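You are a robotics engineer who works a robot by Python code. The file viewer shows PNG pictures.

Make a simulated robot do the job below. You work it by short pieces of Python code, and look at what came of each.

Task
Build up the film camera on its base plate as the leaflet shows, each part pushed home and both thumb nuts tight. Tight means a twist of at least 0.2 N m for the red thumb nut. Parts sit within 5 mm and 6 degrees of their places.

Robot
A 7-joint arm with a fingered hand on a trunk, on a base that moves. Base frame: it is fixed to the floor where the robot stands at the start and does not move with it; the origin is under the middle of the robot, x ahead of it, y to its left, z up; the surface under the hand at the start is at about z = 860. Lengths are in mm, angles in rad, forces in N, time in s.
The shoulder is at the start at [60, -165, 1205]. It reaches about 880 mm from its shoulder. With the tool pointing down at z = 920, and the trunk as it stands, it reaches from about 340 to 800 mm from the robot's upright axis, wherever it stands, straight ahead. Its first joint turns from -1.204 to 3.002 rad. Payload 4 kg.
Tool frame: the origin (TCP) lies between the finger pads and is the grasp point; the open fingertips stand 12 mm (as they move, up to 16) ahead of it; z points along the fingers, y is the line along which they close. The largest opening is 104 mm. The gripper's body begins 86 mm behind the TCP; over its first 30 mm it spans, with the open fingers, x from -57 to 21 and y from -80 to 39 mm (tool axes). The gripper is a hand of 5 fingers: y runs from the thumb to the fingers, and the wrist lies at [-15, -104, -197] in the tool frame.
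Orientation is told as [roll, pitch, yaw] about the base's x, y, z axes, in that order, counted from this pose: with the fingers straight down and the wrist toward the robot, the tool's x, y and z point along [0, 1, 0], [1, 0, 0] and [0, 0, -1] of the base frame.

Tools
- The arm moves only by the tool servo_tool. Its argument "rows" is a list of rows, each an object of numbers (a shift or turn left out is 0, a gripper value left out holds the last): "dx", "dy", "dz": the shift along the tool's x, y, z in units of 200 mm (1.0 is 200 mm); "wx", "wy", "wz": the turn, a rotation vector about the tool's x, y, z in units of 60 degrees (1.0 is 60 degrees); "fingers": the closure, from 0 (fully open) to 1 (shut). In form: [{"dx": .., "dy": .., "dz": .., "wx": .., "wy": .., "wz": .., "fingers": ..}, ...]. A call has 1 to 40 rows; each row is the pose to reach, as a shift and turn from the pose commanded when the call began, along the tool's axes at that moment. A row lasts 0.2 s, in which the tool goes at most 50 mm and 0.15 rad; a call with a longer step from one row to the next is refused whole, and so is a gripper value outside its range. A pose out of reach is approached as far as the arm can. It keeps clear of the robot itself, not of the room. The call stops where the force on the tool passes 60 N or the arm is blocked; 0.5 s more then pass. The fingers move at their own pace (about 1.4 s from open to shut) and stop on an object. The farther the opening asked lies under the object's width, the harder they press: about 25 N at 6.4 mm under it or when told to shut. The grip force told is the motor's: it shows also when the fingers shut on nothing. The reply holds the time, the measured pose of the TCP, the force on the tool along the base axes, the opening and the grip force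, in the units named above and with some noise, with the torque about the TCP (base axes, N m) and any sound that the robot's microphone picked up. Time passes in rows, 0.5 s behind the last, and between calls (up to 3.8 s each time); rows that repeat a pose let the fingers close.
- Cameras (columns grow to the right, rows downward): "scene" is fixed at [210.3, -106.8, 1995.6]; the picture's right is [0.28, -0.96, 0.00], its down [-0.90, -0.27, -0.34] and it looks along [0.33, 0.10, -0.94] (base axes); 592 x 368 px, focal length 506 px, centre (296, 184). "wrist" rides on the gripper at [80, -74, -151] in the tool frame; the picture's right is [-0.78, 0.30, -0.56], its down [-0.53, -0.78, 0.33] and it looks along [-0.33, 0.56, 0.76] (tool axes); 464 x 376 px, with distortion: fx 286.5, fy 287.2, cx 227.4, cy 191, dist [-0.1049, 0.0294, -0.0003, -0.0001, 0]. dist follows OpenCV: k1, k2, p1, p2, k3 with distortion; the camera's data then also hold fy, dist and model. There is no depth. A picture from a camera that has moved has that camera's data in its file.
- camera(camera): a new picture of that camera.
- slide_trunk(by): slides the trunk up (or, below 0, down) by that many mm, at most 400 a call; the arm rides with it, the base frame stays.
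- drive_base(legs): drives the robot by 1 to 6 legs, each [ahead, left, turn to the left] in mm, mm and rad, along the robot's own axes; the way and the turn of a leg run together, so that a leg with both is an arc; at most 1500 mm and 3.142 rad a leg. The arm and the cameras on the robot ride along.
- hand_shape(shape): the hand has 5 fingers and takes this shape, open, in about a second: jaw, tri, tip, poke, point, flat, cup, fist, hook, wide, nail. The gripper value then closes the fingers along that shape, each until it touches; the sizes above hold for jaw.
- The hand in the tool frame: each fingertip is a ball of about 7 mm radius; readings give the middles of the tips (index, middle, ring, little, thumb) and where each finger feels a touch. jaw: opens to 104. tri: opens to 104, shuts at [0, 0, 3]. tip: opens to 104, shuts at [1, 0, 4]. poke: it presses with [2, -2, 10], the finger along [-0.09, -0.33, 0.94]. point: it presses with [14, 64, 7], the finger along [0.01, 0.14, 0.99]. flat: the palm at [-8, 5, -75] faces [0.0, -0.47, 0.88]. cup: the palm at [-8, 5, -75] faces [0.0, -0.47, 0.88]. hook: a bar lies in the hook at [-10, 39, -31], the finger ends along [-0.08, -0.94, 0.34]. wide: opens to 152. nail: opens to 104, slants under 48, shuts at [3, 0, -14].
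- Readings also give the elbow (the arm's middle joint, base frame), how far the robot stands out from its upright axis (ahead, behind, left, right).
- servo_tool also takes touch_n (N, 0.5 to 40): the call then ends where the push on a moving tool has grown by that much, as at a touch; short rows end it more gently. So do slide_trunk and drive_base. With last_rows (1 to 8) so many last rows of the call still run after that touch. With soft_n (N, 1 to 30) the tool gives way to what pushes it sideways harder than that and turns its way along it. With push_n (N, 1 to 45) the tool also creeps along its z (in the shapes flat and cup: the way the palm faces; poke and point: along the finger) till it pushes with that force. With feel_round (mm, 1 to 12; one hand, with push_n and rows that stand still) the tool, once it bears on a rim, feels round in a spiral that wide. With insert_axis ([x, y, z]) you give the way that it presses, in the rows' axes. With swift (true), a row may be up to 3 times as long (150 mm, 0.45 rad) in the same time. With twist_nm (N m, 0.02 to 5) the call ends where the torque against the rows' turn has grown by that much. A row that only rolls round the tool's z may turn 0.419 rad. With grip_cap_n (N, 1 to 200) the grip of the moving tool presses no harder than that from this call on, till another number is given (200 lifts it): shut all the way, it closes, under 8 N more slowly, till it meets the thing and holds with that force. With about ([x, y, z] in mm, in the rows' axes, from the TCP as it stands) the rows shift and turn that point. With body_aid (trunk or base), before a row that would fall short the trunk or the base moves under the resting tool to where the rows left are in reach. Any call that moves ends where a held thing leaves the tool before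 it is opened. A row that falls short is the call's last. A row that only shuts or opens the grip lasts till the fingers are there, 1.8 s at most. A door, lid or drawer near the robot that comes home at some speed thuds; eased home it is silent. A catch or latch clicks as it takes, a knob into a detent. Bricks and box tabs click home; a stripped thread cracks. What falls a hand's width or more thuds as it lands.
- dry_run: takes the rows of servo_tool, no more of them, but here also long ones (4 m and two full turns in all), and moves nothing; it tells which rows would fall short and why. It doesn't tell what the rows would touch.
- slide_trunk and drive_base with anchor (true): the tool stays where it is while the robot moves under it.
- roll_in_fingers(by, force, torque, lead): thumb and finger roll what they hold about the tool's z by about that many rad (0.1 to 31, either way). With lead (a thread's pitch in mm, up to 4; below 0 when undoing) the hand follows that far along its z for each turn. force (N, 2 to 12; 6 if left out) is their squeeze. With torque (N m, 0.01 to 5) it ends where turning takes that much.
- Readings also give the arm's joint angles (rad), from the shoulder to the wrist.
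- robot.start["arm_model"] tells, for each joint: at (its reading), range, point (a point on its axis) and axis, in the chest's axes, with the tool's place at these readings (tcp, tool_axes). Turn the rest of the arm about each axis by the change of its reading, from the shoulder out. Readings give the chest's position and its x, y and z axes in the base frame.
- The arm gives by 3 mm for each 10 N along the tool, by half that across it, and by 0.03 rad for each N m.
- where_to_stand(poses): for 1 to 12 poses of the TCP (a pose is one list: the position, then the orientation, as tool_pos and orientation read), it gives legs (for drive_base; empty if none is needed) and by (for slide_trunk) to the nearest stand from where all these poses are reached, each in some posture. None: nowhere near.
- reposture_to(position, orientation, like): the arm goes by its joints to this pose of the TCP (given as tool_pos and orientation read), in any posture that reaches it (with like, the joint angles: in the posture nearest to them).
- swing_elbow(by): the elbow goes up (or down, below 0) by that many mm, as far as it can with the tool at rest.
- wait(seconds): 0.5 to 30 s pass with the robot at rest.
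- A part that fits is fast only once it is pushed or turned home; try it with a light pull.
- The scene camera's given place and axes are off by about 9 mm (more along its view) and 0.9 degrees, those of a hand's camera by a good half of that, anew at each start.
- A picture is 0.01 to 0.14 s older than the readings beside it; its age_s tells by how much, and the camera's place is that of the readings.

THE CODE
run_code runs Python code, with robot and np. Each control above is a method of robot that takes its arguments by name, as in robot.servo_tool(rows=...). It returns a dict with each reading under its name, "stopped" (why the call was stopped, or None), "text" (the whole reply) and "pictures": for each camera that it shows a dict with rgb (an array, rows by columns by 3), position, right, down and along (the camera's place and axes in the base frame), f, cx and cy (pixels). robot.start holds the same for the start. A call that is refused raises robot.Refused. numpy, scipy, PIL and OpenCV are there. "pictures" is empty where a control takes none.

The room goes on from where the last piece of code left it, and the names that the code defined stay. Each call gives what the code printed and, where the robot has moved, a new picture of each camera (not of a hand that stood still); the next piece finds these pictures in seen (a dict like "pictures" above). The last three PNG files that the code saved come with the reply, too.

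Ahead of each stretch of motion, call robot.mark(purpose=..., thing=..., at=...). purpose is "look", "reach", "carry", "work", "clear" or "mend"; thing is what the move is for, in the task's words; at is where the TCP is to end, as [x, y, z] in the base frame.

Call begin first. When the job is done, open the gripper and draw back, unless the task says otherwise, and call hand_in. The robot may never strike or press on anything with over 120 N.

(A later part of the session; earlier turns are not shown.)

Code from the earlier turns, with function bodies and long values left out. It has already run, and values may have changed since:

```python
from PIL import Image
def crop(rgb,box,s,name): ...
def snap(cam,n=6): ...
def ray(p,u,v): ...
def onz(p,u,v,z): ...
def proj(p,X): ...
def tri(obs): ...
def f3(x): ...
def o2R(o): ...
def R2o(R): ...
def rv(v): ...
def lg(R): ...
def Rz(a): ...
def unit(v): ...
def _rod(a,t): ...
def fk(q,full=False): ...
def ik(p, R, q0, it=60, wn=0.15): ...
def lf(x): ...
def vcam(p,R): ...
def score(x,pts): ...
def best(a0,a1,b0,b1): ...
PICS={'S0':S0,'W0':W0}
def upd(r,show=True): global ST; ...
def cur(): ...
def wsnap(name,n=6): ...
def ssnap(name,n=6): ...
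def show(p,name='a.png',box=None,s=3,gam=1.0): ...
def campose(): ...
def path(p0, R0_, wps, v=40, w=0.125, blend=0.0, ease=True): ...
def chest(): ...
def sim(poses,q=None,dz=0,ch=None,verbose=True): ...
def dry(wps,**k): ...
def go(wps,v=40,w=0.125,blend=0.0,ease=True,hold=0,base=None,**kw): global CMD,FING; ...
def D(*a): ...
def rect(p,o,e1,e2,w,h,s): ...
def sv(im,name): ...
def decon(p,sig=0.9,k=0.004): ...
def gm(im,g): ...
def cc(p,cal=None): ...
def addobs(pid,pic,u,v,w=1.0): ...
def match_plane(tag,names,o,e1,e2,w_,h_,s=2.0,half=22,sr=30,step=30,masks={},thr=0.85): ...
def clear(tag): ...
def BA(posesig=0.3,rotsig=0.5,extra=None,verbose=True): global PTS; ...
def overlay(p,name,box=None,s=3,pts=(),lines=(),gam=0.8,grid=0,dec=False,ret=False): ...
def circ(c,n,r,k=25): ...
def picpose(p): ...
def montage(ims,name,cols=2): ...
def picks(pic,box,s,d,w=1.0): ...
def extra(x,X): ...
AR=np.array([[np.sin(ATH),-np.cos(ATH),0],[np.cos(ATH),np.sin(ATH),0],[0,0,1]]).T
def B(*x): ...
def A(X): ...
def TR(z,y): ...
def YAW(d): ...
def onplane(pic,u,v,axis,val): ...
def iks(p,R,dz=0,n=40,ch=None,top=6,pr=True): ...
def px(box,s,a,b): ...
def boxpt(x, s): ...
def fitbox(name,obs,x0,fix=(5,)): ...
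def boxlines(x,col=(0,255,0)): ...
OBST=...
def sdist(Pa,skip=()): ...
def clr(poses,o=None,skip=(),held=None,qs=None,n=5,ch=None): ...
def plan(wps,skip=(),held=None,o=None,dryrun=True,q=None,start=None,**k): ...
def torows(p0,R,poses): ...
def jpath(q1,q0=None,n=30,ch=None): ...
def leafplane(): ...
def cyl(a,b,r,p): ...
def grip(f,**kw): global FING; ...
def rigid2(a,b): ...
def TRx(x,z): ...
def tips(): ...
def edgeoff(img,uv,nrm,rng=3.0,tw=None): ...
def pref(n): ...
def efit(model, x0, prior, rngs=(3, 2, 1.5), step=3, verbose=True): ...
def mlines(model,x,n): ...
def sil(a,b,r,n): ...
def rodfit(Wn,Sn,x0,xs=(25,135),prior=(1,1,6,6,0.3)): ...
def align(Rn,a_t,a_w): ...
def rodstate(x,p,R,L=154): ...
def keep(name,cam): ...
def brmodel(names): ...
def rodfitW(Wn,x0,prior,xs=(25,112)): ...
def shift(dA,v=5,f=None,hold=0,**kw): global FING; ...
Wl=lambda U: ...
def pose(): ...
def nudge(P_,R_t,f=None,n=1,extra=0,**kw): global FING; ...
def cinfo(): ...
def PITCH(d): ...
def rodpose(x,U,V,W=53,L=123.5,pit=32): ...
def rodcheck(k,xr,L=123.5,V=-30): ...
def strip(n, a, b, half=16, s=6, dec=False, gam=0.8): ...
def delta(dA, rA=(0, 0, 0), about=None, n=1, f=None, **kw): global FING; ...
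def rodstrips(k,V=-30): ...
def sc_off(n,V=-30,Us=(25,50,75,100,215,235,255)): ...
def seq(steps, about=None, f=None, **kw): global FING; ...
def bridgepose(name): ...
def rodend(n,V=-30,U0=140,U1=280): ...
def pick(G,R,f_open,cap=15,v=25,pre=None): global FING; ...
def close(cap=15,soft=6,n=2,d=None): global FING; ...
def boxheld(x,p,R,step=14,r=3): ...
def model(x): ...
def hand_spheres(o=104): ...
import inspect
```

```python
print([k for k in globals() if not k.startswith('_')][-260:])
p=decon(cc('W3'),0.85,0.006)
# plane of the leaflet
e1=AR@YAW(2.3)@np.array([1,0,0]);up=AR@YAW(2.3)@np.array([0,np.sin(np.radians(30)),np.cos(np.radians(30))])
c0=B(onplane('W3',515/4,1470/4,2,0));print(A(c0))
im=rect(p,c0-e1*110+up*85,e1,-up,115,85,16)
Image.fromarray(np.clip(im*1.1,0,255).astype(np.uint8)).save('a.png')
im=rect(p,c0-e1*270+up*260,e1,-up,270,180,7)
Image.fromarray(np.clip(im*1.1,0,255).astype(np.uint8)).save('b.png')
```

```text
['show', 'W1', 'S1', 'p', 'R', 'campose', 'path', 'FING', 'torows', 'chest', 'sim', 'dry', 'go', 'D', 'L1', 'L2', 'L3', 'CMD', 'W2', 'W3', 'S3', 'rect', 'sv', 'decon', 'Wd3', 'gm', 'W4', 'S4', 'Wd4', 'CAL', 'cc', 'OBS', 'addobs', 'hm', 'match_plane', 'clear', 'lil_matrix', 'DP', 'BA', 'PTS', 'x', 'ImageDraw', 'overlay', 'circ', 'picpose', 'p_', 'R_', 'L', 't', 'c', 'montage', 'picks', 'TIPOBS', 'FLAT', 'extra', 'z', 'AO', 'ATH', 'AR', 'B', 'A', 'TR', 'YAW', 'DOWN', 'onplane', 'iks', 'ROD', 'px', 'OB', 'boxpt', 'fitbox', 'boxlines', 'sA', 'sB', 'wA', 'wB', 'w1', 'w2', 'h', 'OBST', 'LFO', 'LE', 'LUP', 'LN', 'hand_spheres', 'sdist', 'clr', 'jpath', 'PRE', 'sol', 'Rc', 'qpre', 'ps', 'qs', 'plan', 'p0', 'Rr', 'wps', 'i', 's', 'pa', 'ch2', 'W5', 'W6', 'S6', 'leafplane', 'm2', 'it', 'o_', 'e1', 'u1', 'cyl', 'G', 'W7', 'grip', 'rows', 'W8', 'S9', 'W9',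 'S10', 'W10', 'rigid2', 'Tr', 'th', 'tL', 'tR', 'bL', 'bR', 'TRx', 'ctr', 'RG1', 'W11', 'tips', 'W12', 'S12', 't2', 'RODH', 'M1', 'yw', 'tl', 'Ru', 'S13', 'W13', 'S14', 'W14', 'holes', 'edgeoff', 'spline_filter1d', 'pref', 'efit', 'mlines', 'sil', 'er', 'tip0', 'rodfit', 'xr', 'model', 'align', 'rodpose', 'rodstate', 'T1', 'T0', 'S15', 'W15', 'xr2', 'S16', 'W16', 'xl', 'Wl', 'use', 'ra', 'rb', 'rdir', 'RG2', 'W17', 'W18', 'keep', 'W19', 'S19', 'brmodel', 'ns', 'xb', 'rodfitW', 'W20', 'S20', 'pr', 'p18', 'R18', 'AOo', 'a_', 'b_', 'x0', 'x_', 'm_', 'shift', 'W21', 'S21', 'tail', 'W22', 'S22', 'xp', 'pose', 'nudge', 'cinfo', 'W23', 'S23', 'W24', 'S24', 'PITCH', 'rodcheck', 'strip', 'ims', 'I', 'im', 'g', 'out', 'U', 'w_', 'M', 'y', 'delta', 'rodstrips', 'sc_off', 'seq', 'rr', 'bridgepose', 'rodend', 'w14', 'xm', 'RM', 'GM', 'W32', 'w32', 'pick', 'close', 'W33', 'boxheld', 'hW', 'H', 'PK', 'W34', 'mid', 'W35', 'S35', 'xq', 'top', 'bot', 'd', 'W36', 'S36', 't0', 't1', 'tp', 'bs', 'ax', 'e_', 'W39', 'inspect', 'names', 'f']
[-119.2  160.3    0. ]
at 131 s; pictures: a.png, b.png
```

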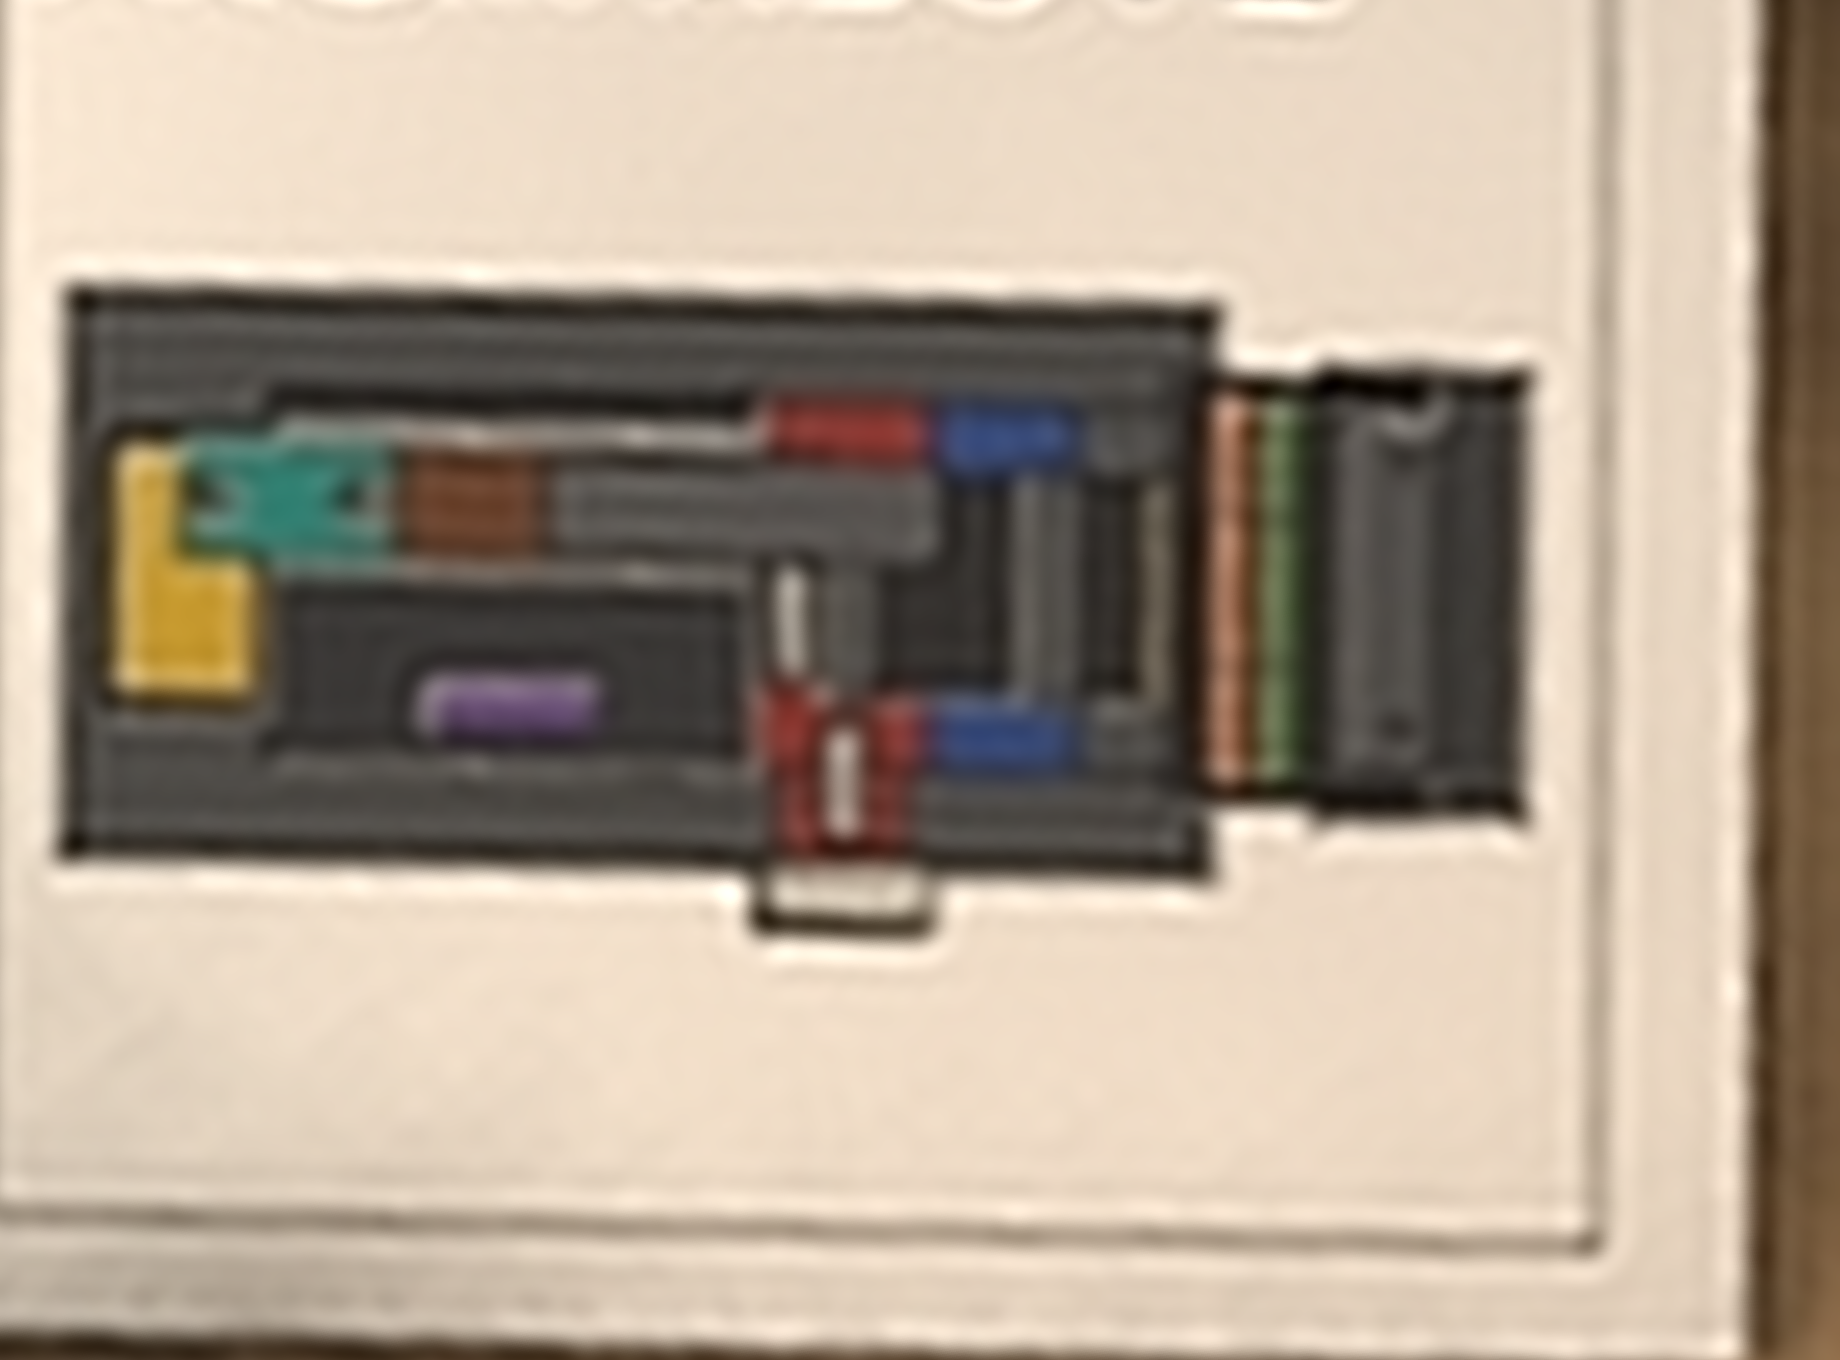

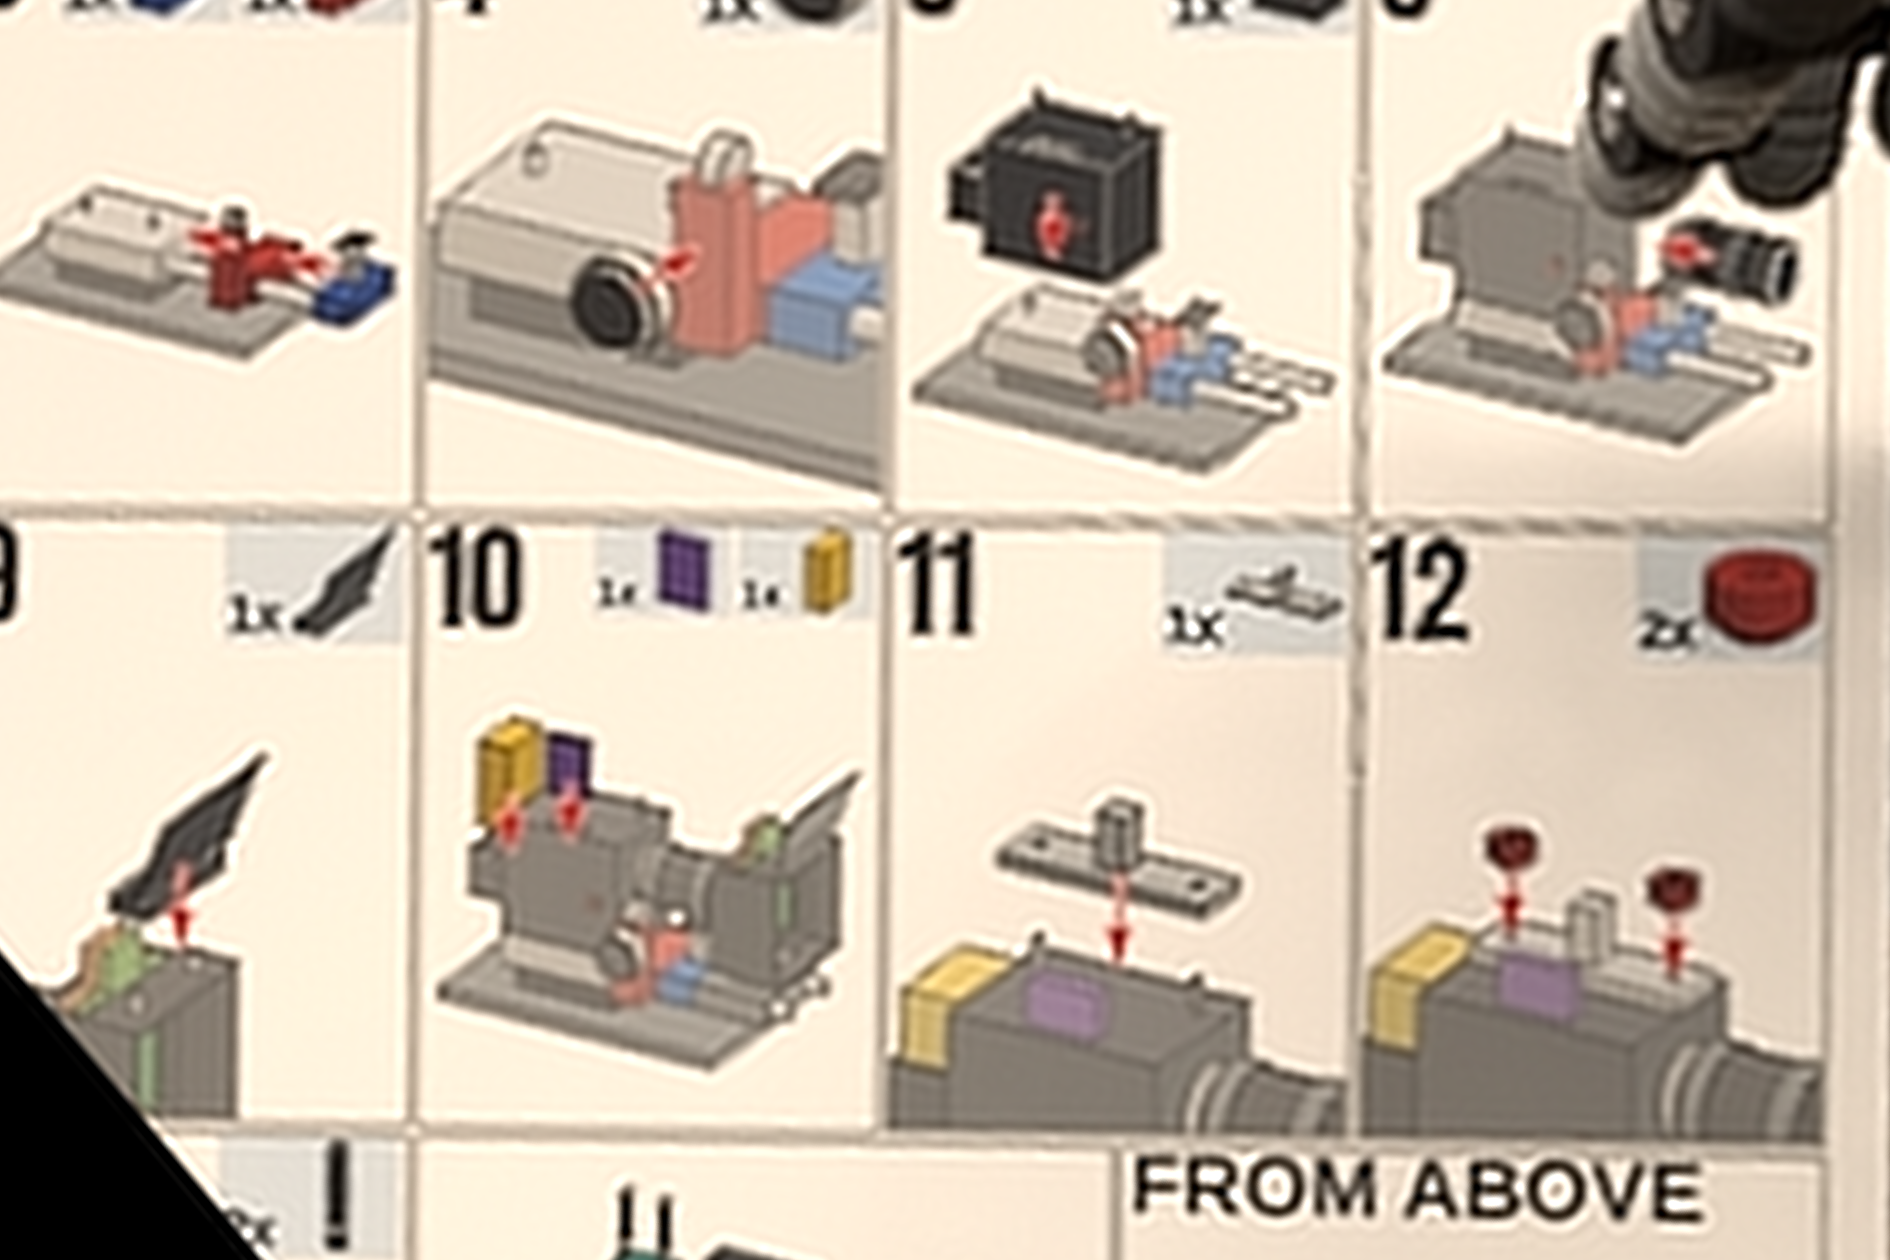

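```python
def redlines(x):
    # x: U,V,yaw,su,sv,h,tu,tv,th,holeW
    f=lambda u,v,w:B(np.array([x[0],x[1],0])+YAW(x[2])@np.array([u,v,w]))
    a,b,h,ta,tv,th=x[3]/2,x[4]/2,x[5],x[6]/2,x[7],x[8]
    L={}
    L['topL']=[f(-a,-b+2,h),f(-a,b-2,h)];L['topR']=[f(a,-b+25,h),f(a,b-2,h)];L['topF']=[f(-a+2,b,h),f(a-2,b,h)]
    L['botL']=[f(-a,-b+2,0),f(-a,b-2,0)];L['vLF']=[f(-a,b,2),f(-a,b,h-2)];L['vLN']=[f(-a,-b,2),f(-a,-b,h-2)]
    L['tNL']=[f(-ta,-b-tv,2),f(-ta,-b-tv,th-2)];L['tNR']=[f(ta,-b-tv,2),f(ta,-b-tv,th-2)];L['tFL']=[f(-ta,-b,h+2),f(-ta,-b,th-2)]
    L['tbN']=[f(-ta+2,-b-tv,0),f(ta-2,-b-tv,0)];L['tbL']=[f(-ta,-b-tv+2,0),f(-ta,-b-6,0)]
    L['ttN']=[f(-ta+2,-b-tv,th),f(ta-2,-b-tv,th)];L['ttL']=[f(-ta,-b-tv+2,th),f(-ta,-b-2,th)]
    for s,k in((-1,'hN'),(1,'hF')): L[k]=[f(-a,30*s+7.7*np.cos(t),x[9]+7.7*np.sin(t)) for t in np.linspace(0,2*np.pi,13)]
    return {k:np.array(v) for k,v in L.items()}
xred=np.array([169.5,167,2.1,40,86,26,28,20,72,13])
ims=[]
for n in ['W22','W15','W20','W18','W14','W0','W1','S40','W37']:
    c=proj(cc(n),B(170,140,35));s=5 if n not in('W0','W1','S40','W14') else 8;r=300//s
    bx=(int(c[0])-r,int(c[1])-r,int(c[0])+r,int(c[1])+r)
    ims.append(overlay(n,'',box=bx,s=s,lines=list(redlines(xred).values()),ret=True))
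montage(ims,'a.png',3)
```

```text
at 131 s; pictures: a.png
```

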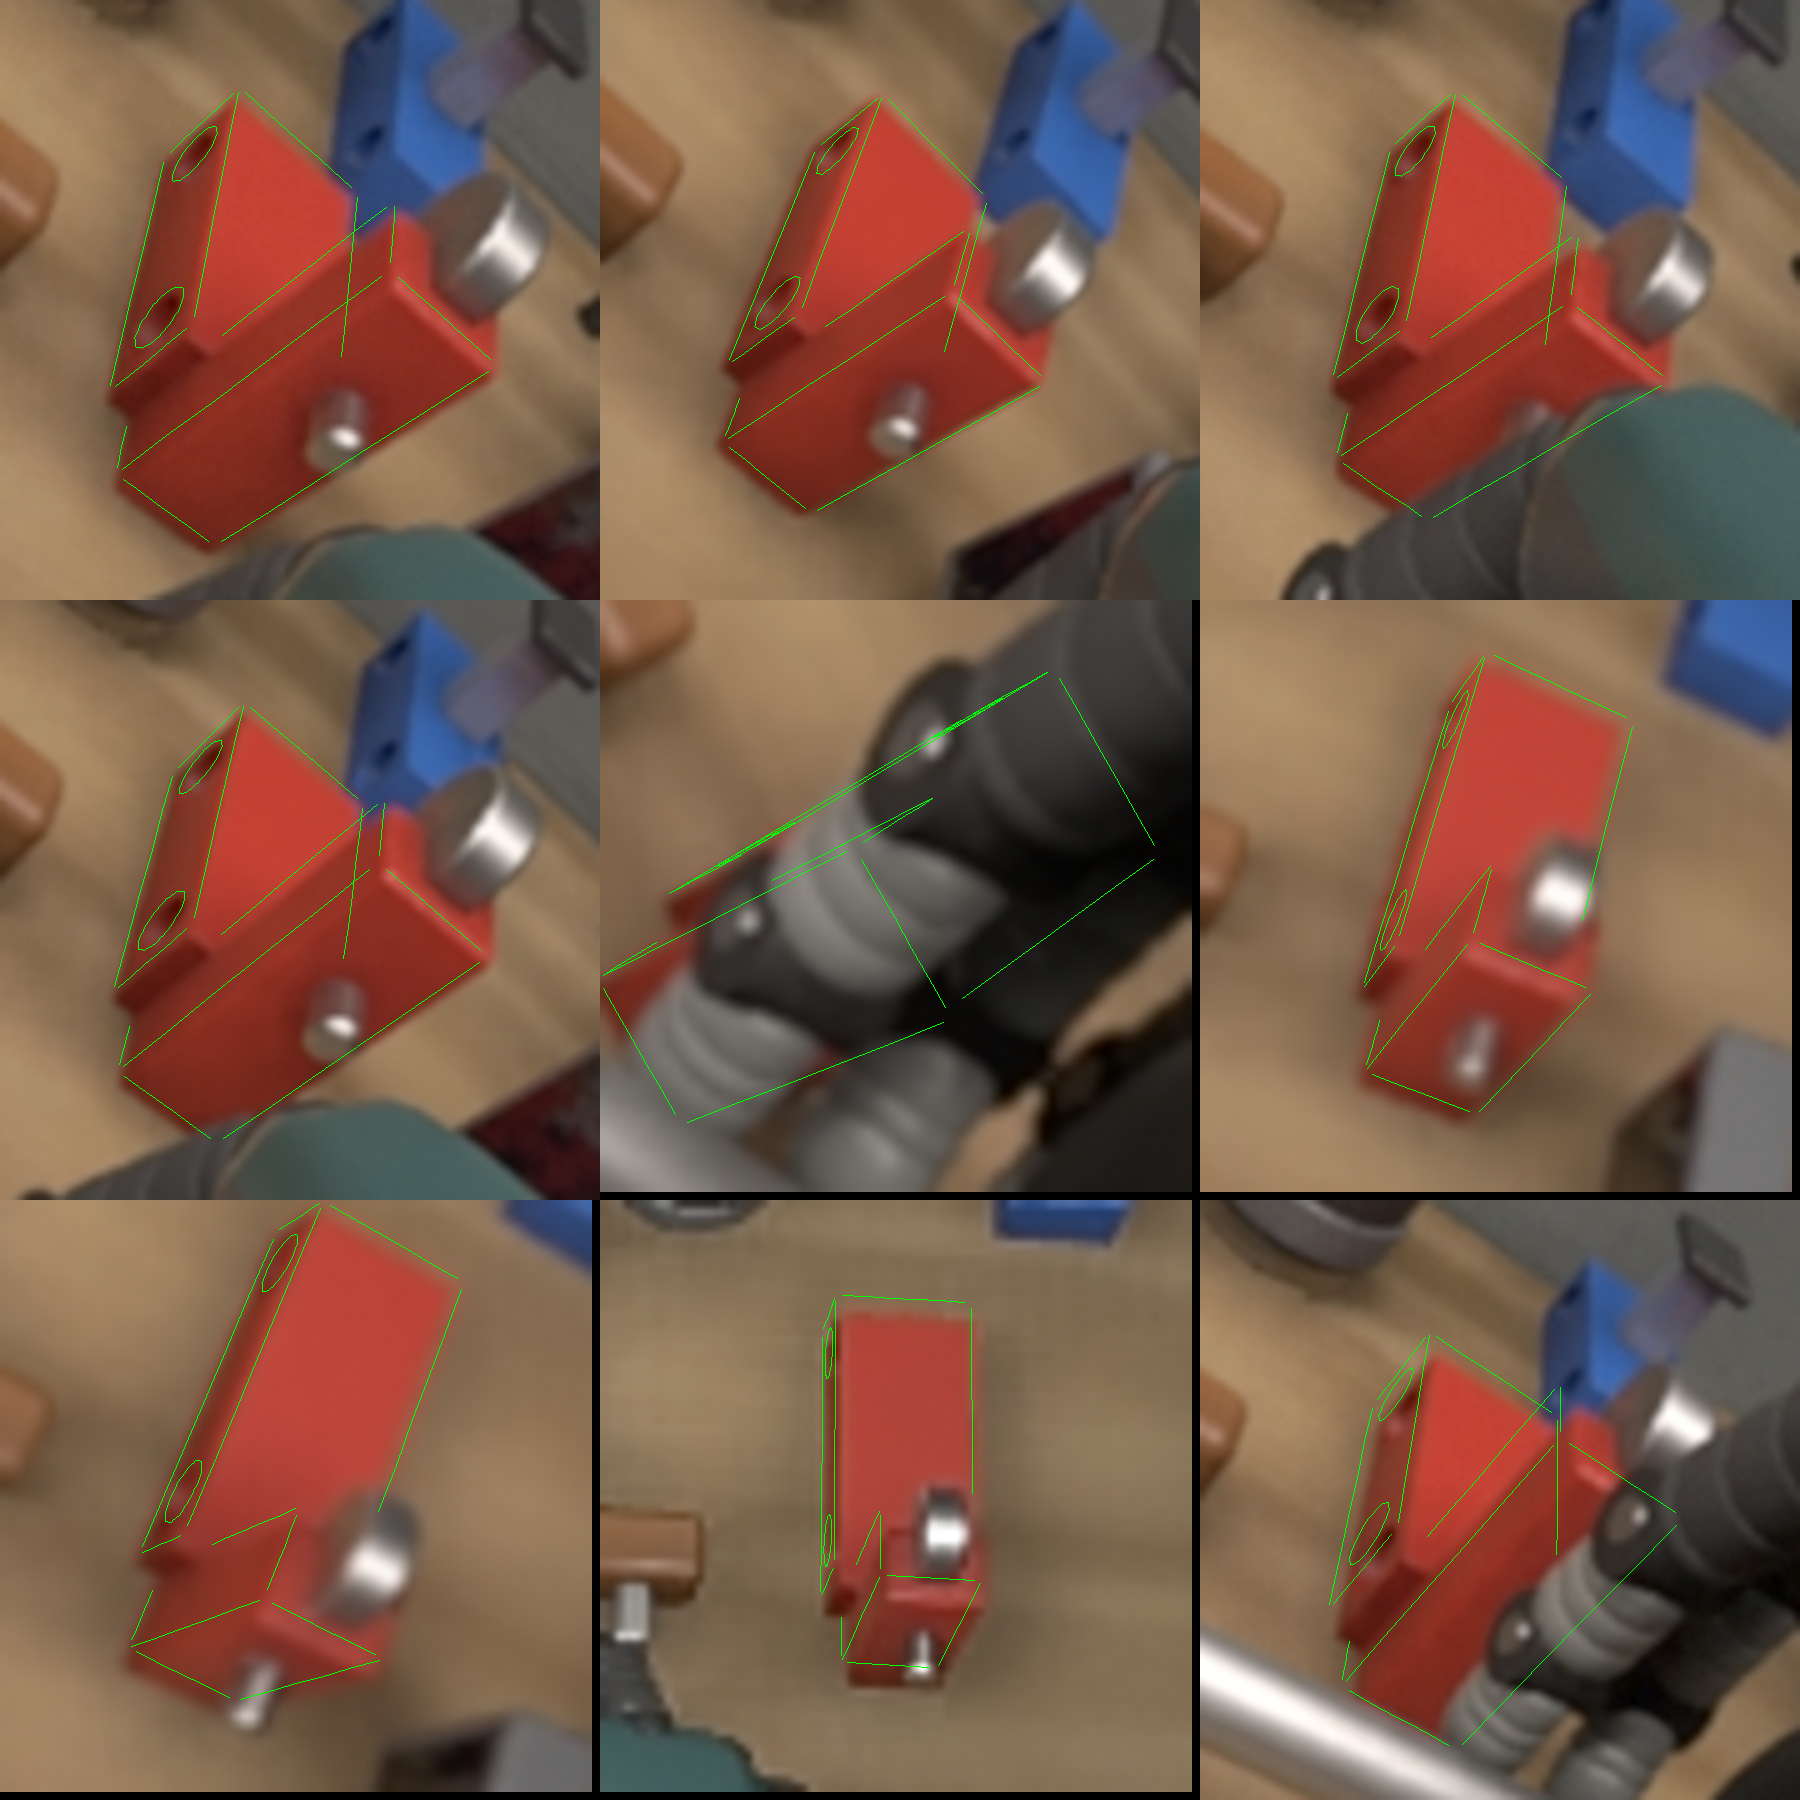

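```python
vis={'W22':['topL','topF','botL','vLF','vLN','tNL','tNR','tFL','tbN','tbL','ttN','ttL','hN','hF'],
 'W15':['topL','topF','botL','vLF','vLN','tNL','tNR','tFL','tbN','tbL','ttN','ttL','hN','hF'],
 'W18':['topL','topF','botL','vLF','vLN','tNL','tNR','tFL','tbL','ttN','ttL','hN','hF'],
 'W0':['topL','topF','topR','botL','tNR','tbN','ttN'],'W1':['topL','topF','topR','botL','tNR','tbN','ttN'],'S40':['topF','topR','botL','tNR','tbN','ttN']}
def mred(x): 
    L=redlines(x);return [(n,L[k]) for n,ks in vis.items() for k in ks]
x0=np.array([170,164,2.1,40,86,26,28,20,72,13])
xred=efit(mred,x0,[5,5,3,2,2,2,2,2,2,2],rngs=(3,2,1.5,1.2))
for n in vis:
    print(n,end=' ');efit(lambda y:[(n,redlines(np.r_[y,xred[3:]])[k]) for k in vis[n]],xred[:3],[5,5,3],rngs=(2,1.5))
ims=[]
for n in ['W22','W15','W20','W18','W40','W0','W1','S40','W37']:
    c=proj(cc(n),B(170,140,35));s=5 if n not in('W0','W1','S40','W14') else 8;r=300//s
    bx=(int(c[0])-r,int(c[1])-r,int(c[0])+r,int(c[1])+r)
    ims.append(overlay(n,'',box=bx,s=s,lines=list(redlines(xred).values()),ret=True))
montage(ims,'a.png',3)
```

```text
fit [168.97, 163.42, 1.93, 39.95, 88.65, 25.33, 26.98, 19.26, 72.22, 13.57] sd [0.08, 0.17, 0.08, 0.15, 0.3, 0.15, 0.1, 0.2, 0.12, 0.21] n 526 med px 0.29
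W22 fit [168.91, 162.97, 1.71] sd [0.06, 0.12, 0.08] n 143 med px 0.14
W15 fit [167.64, 163.73, 1.77] sd [0.07, 0.12, 0.09] n 130 med px 0.18
W18 fit [169.74, 164.24, 1.69] sd [0.07, 0.15, 0.09] n 136 med px 0.19
W0 fit [167.68, 163.11, 1.99] sd [0.12, 0.21, 0.23] n 52 med px 0.15
W1 fit [168.89, 163.39, 1.95] sd [0.11, 0.18, 0.28] n 56 med px 0.18
S40 fit [170.74, 160.52, 2.05] sd [0.17, 0.27, 0.33] n 32 med px 0.09
at 131 s; pictures: a.png
```

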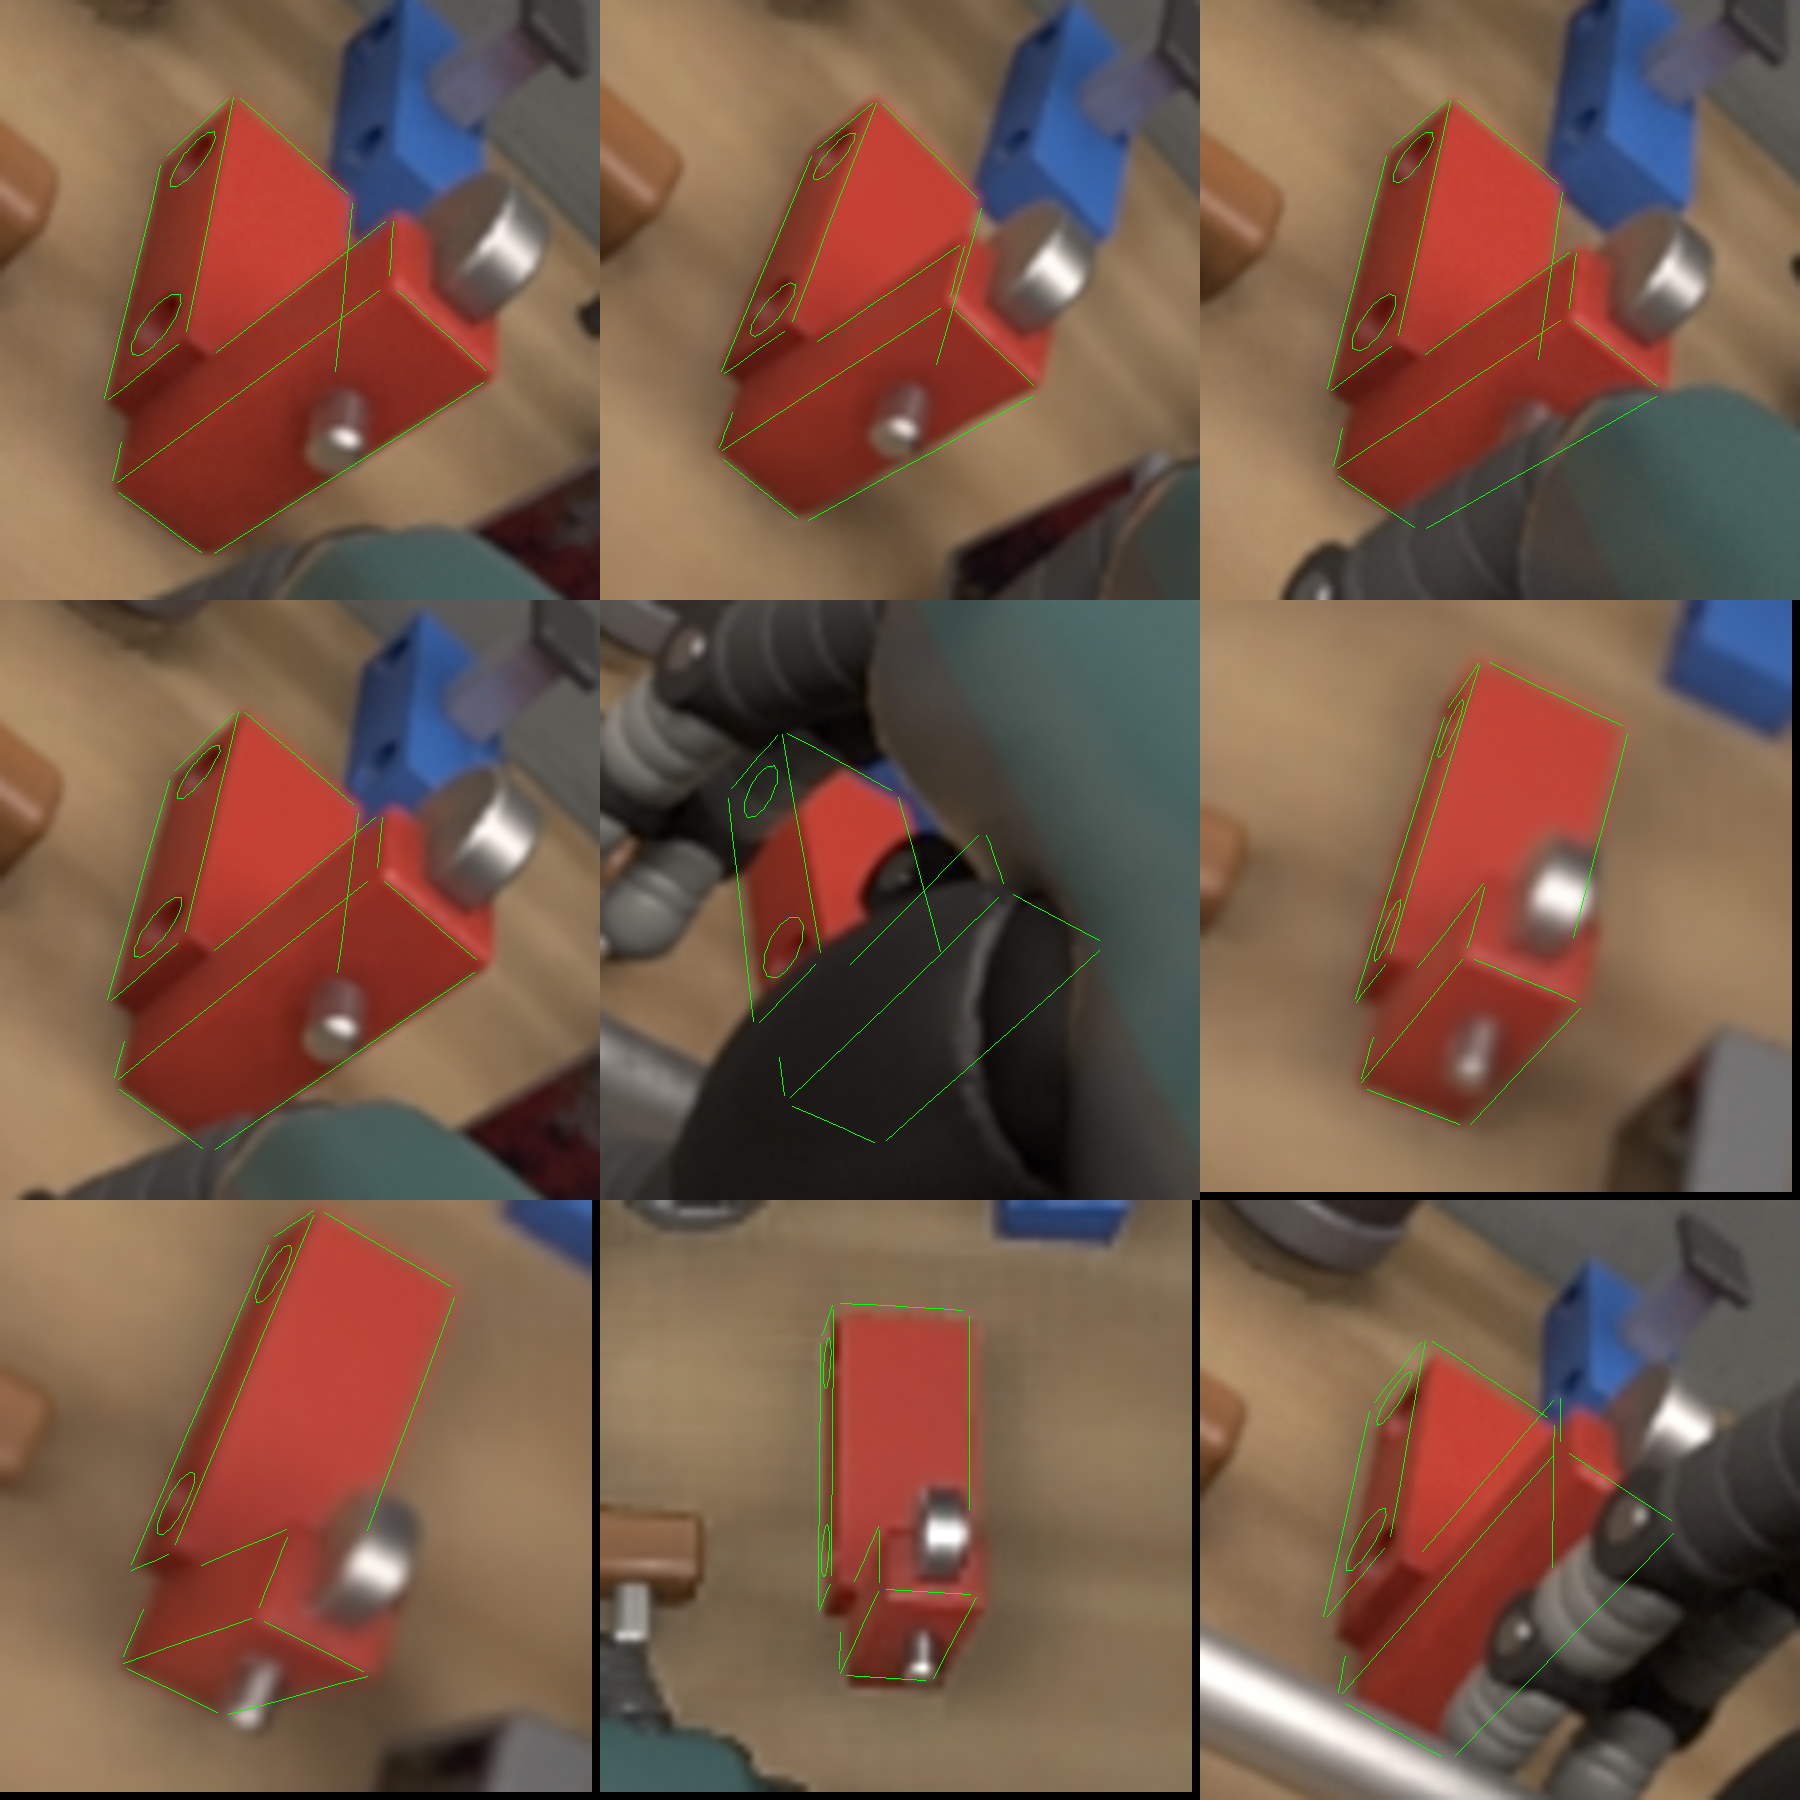

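```python
for n in ['S0','S4','S14','S22','S26','S31','S35','S36','S37','S38','St','S40']:
    print(n,end=' ');efit(lambda y:[(n,redlines(np.r_[y,xred[3:]])[k]) for k in vis['S40']],xred[:3]+[1,-2,0],[5,5,3],rngs=(2,1.5))
ims=[overlay(n,'',box=(290,80,440,210),s=4,ret=True) for n in ['S0','S4','S31','S35','S36','S40']]
montage(ims,'a.png',3)
```

```text
S0 fit [167.99, 163.28, 1.94] sd [0.17, 0.27, 0.32] n 32 med px 0.08
S4 fit [167.98, 163.28, 1.91] sd [0.17, 0.27, 0.31] n 32 med px 0.08
S14 fit [167.94, 163.42, 1.73] sd [0.18, 0.28, 0.38] n 31 med px 0.11
S22 fit [167.99, 163.28, 1.97] sd [0.17, 0.27, 0.31] n 32 med px 0.08
S26 fit [168.02, 163.29, 1.95] sd [0.17, 0.27, 0.31] n 32 med px 0.08
S31 fit [167.99, 163.27, 1.95] sd [0.17, 0.27, 0.31] n 32 med px 0.08
S35 fit [169.7, 161.06, 1.78] sd [0.31, 0.35, 0.52] n 29 med px 0.33
S36 fit [170.45, 160.71, 3.38] sd [0.34, 0.33, 0.53] n 30 med px 0.30
S37 fit [170.7, 160.67, 2.04] sd [0.17, 0.25, 0.33] n 32 med px 0.08
S38 fit [170.74, 160.71, 2.03] sd [0.17, 0.28, 0.34] n 32 med px 0.09
St fit [170.73, 160.52, 2.03] sd [0.17, 0.27, 0.33] n 32 med px 0.08
S40 fit [170.73, 160.52, 2.03] sd [0.17, 0.27, 0.33] n 32 med px 0.08
at 131 s; pictures: a.png
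```

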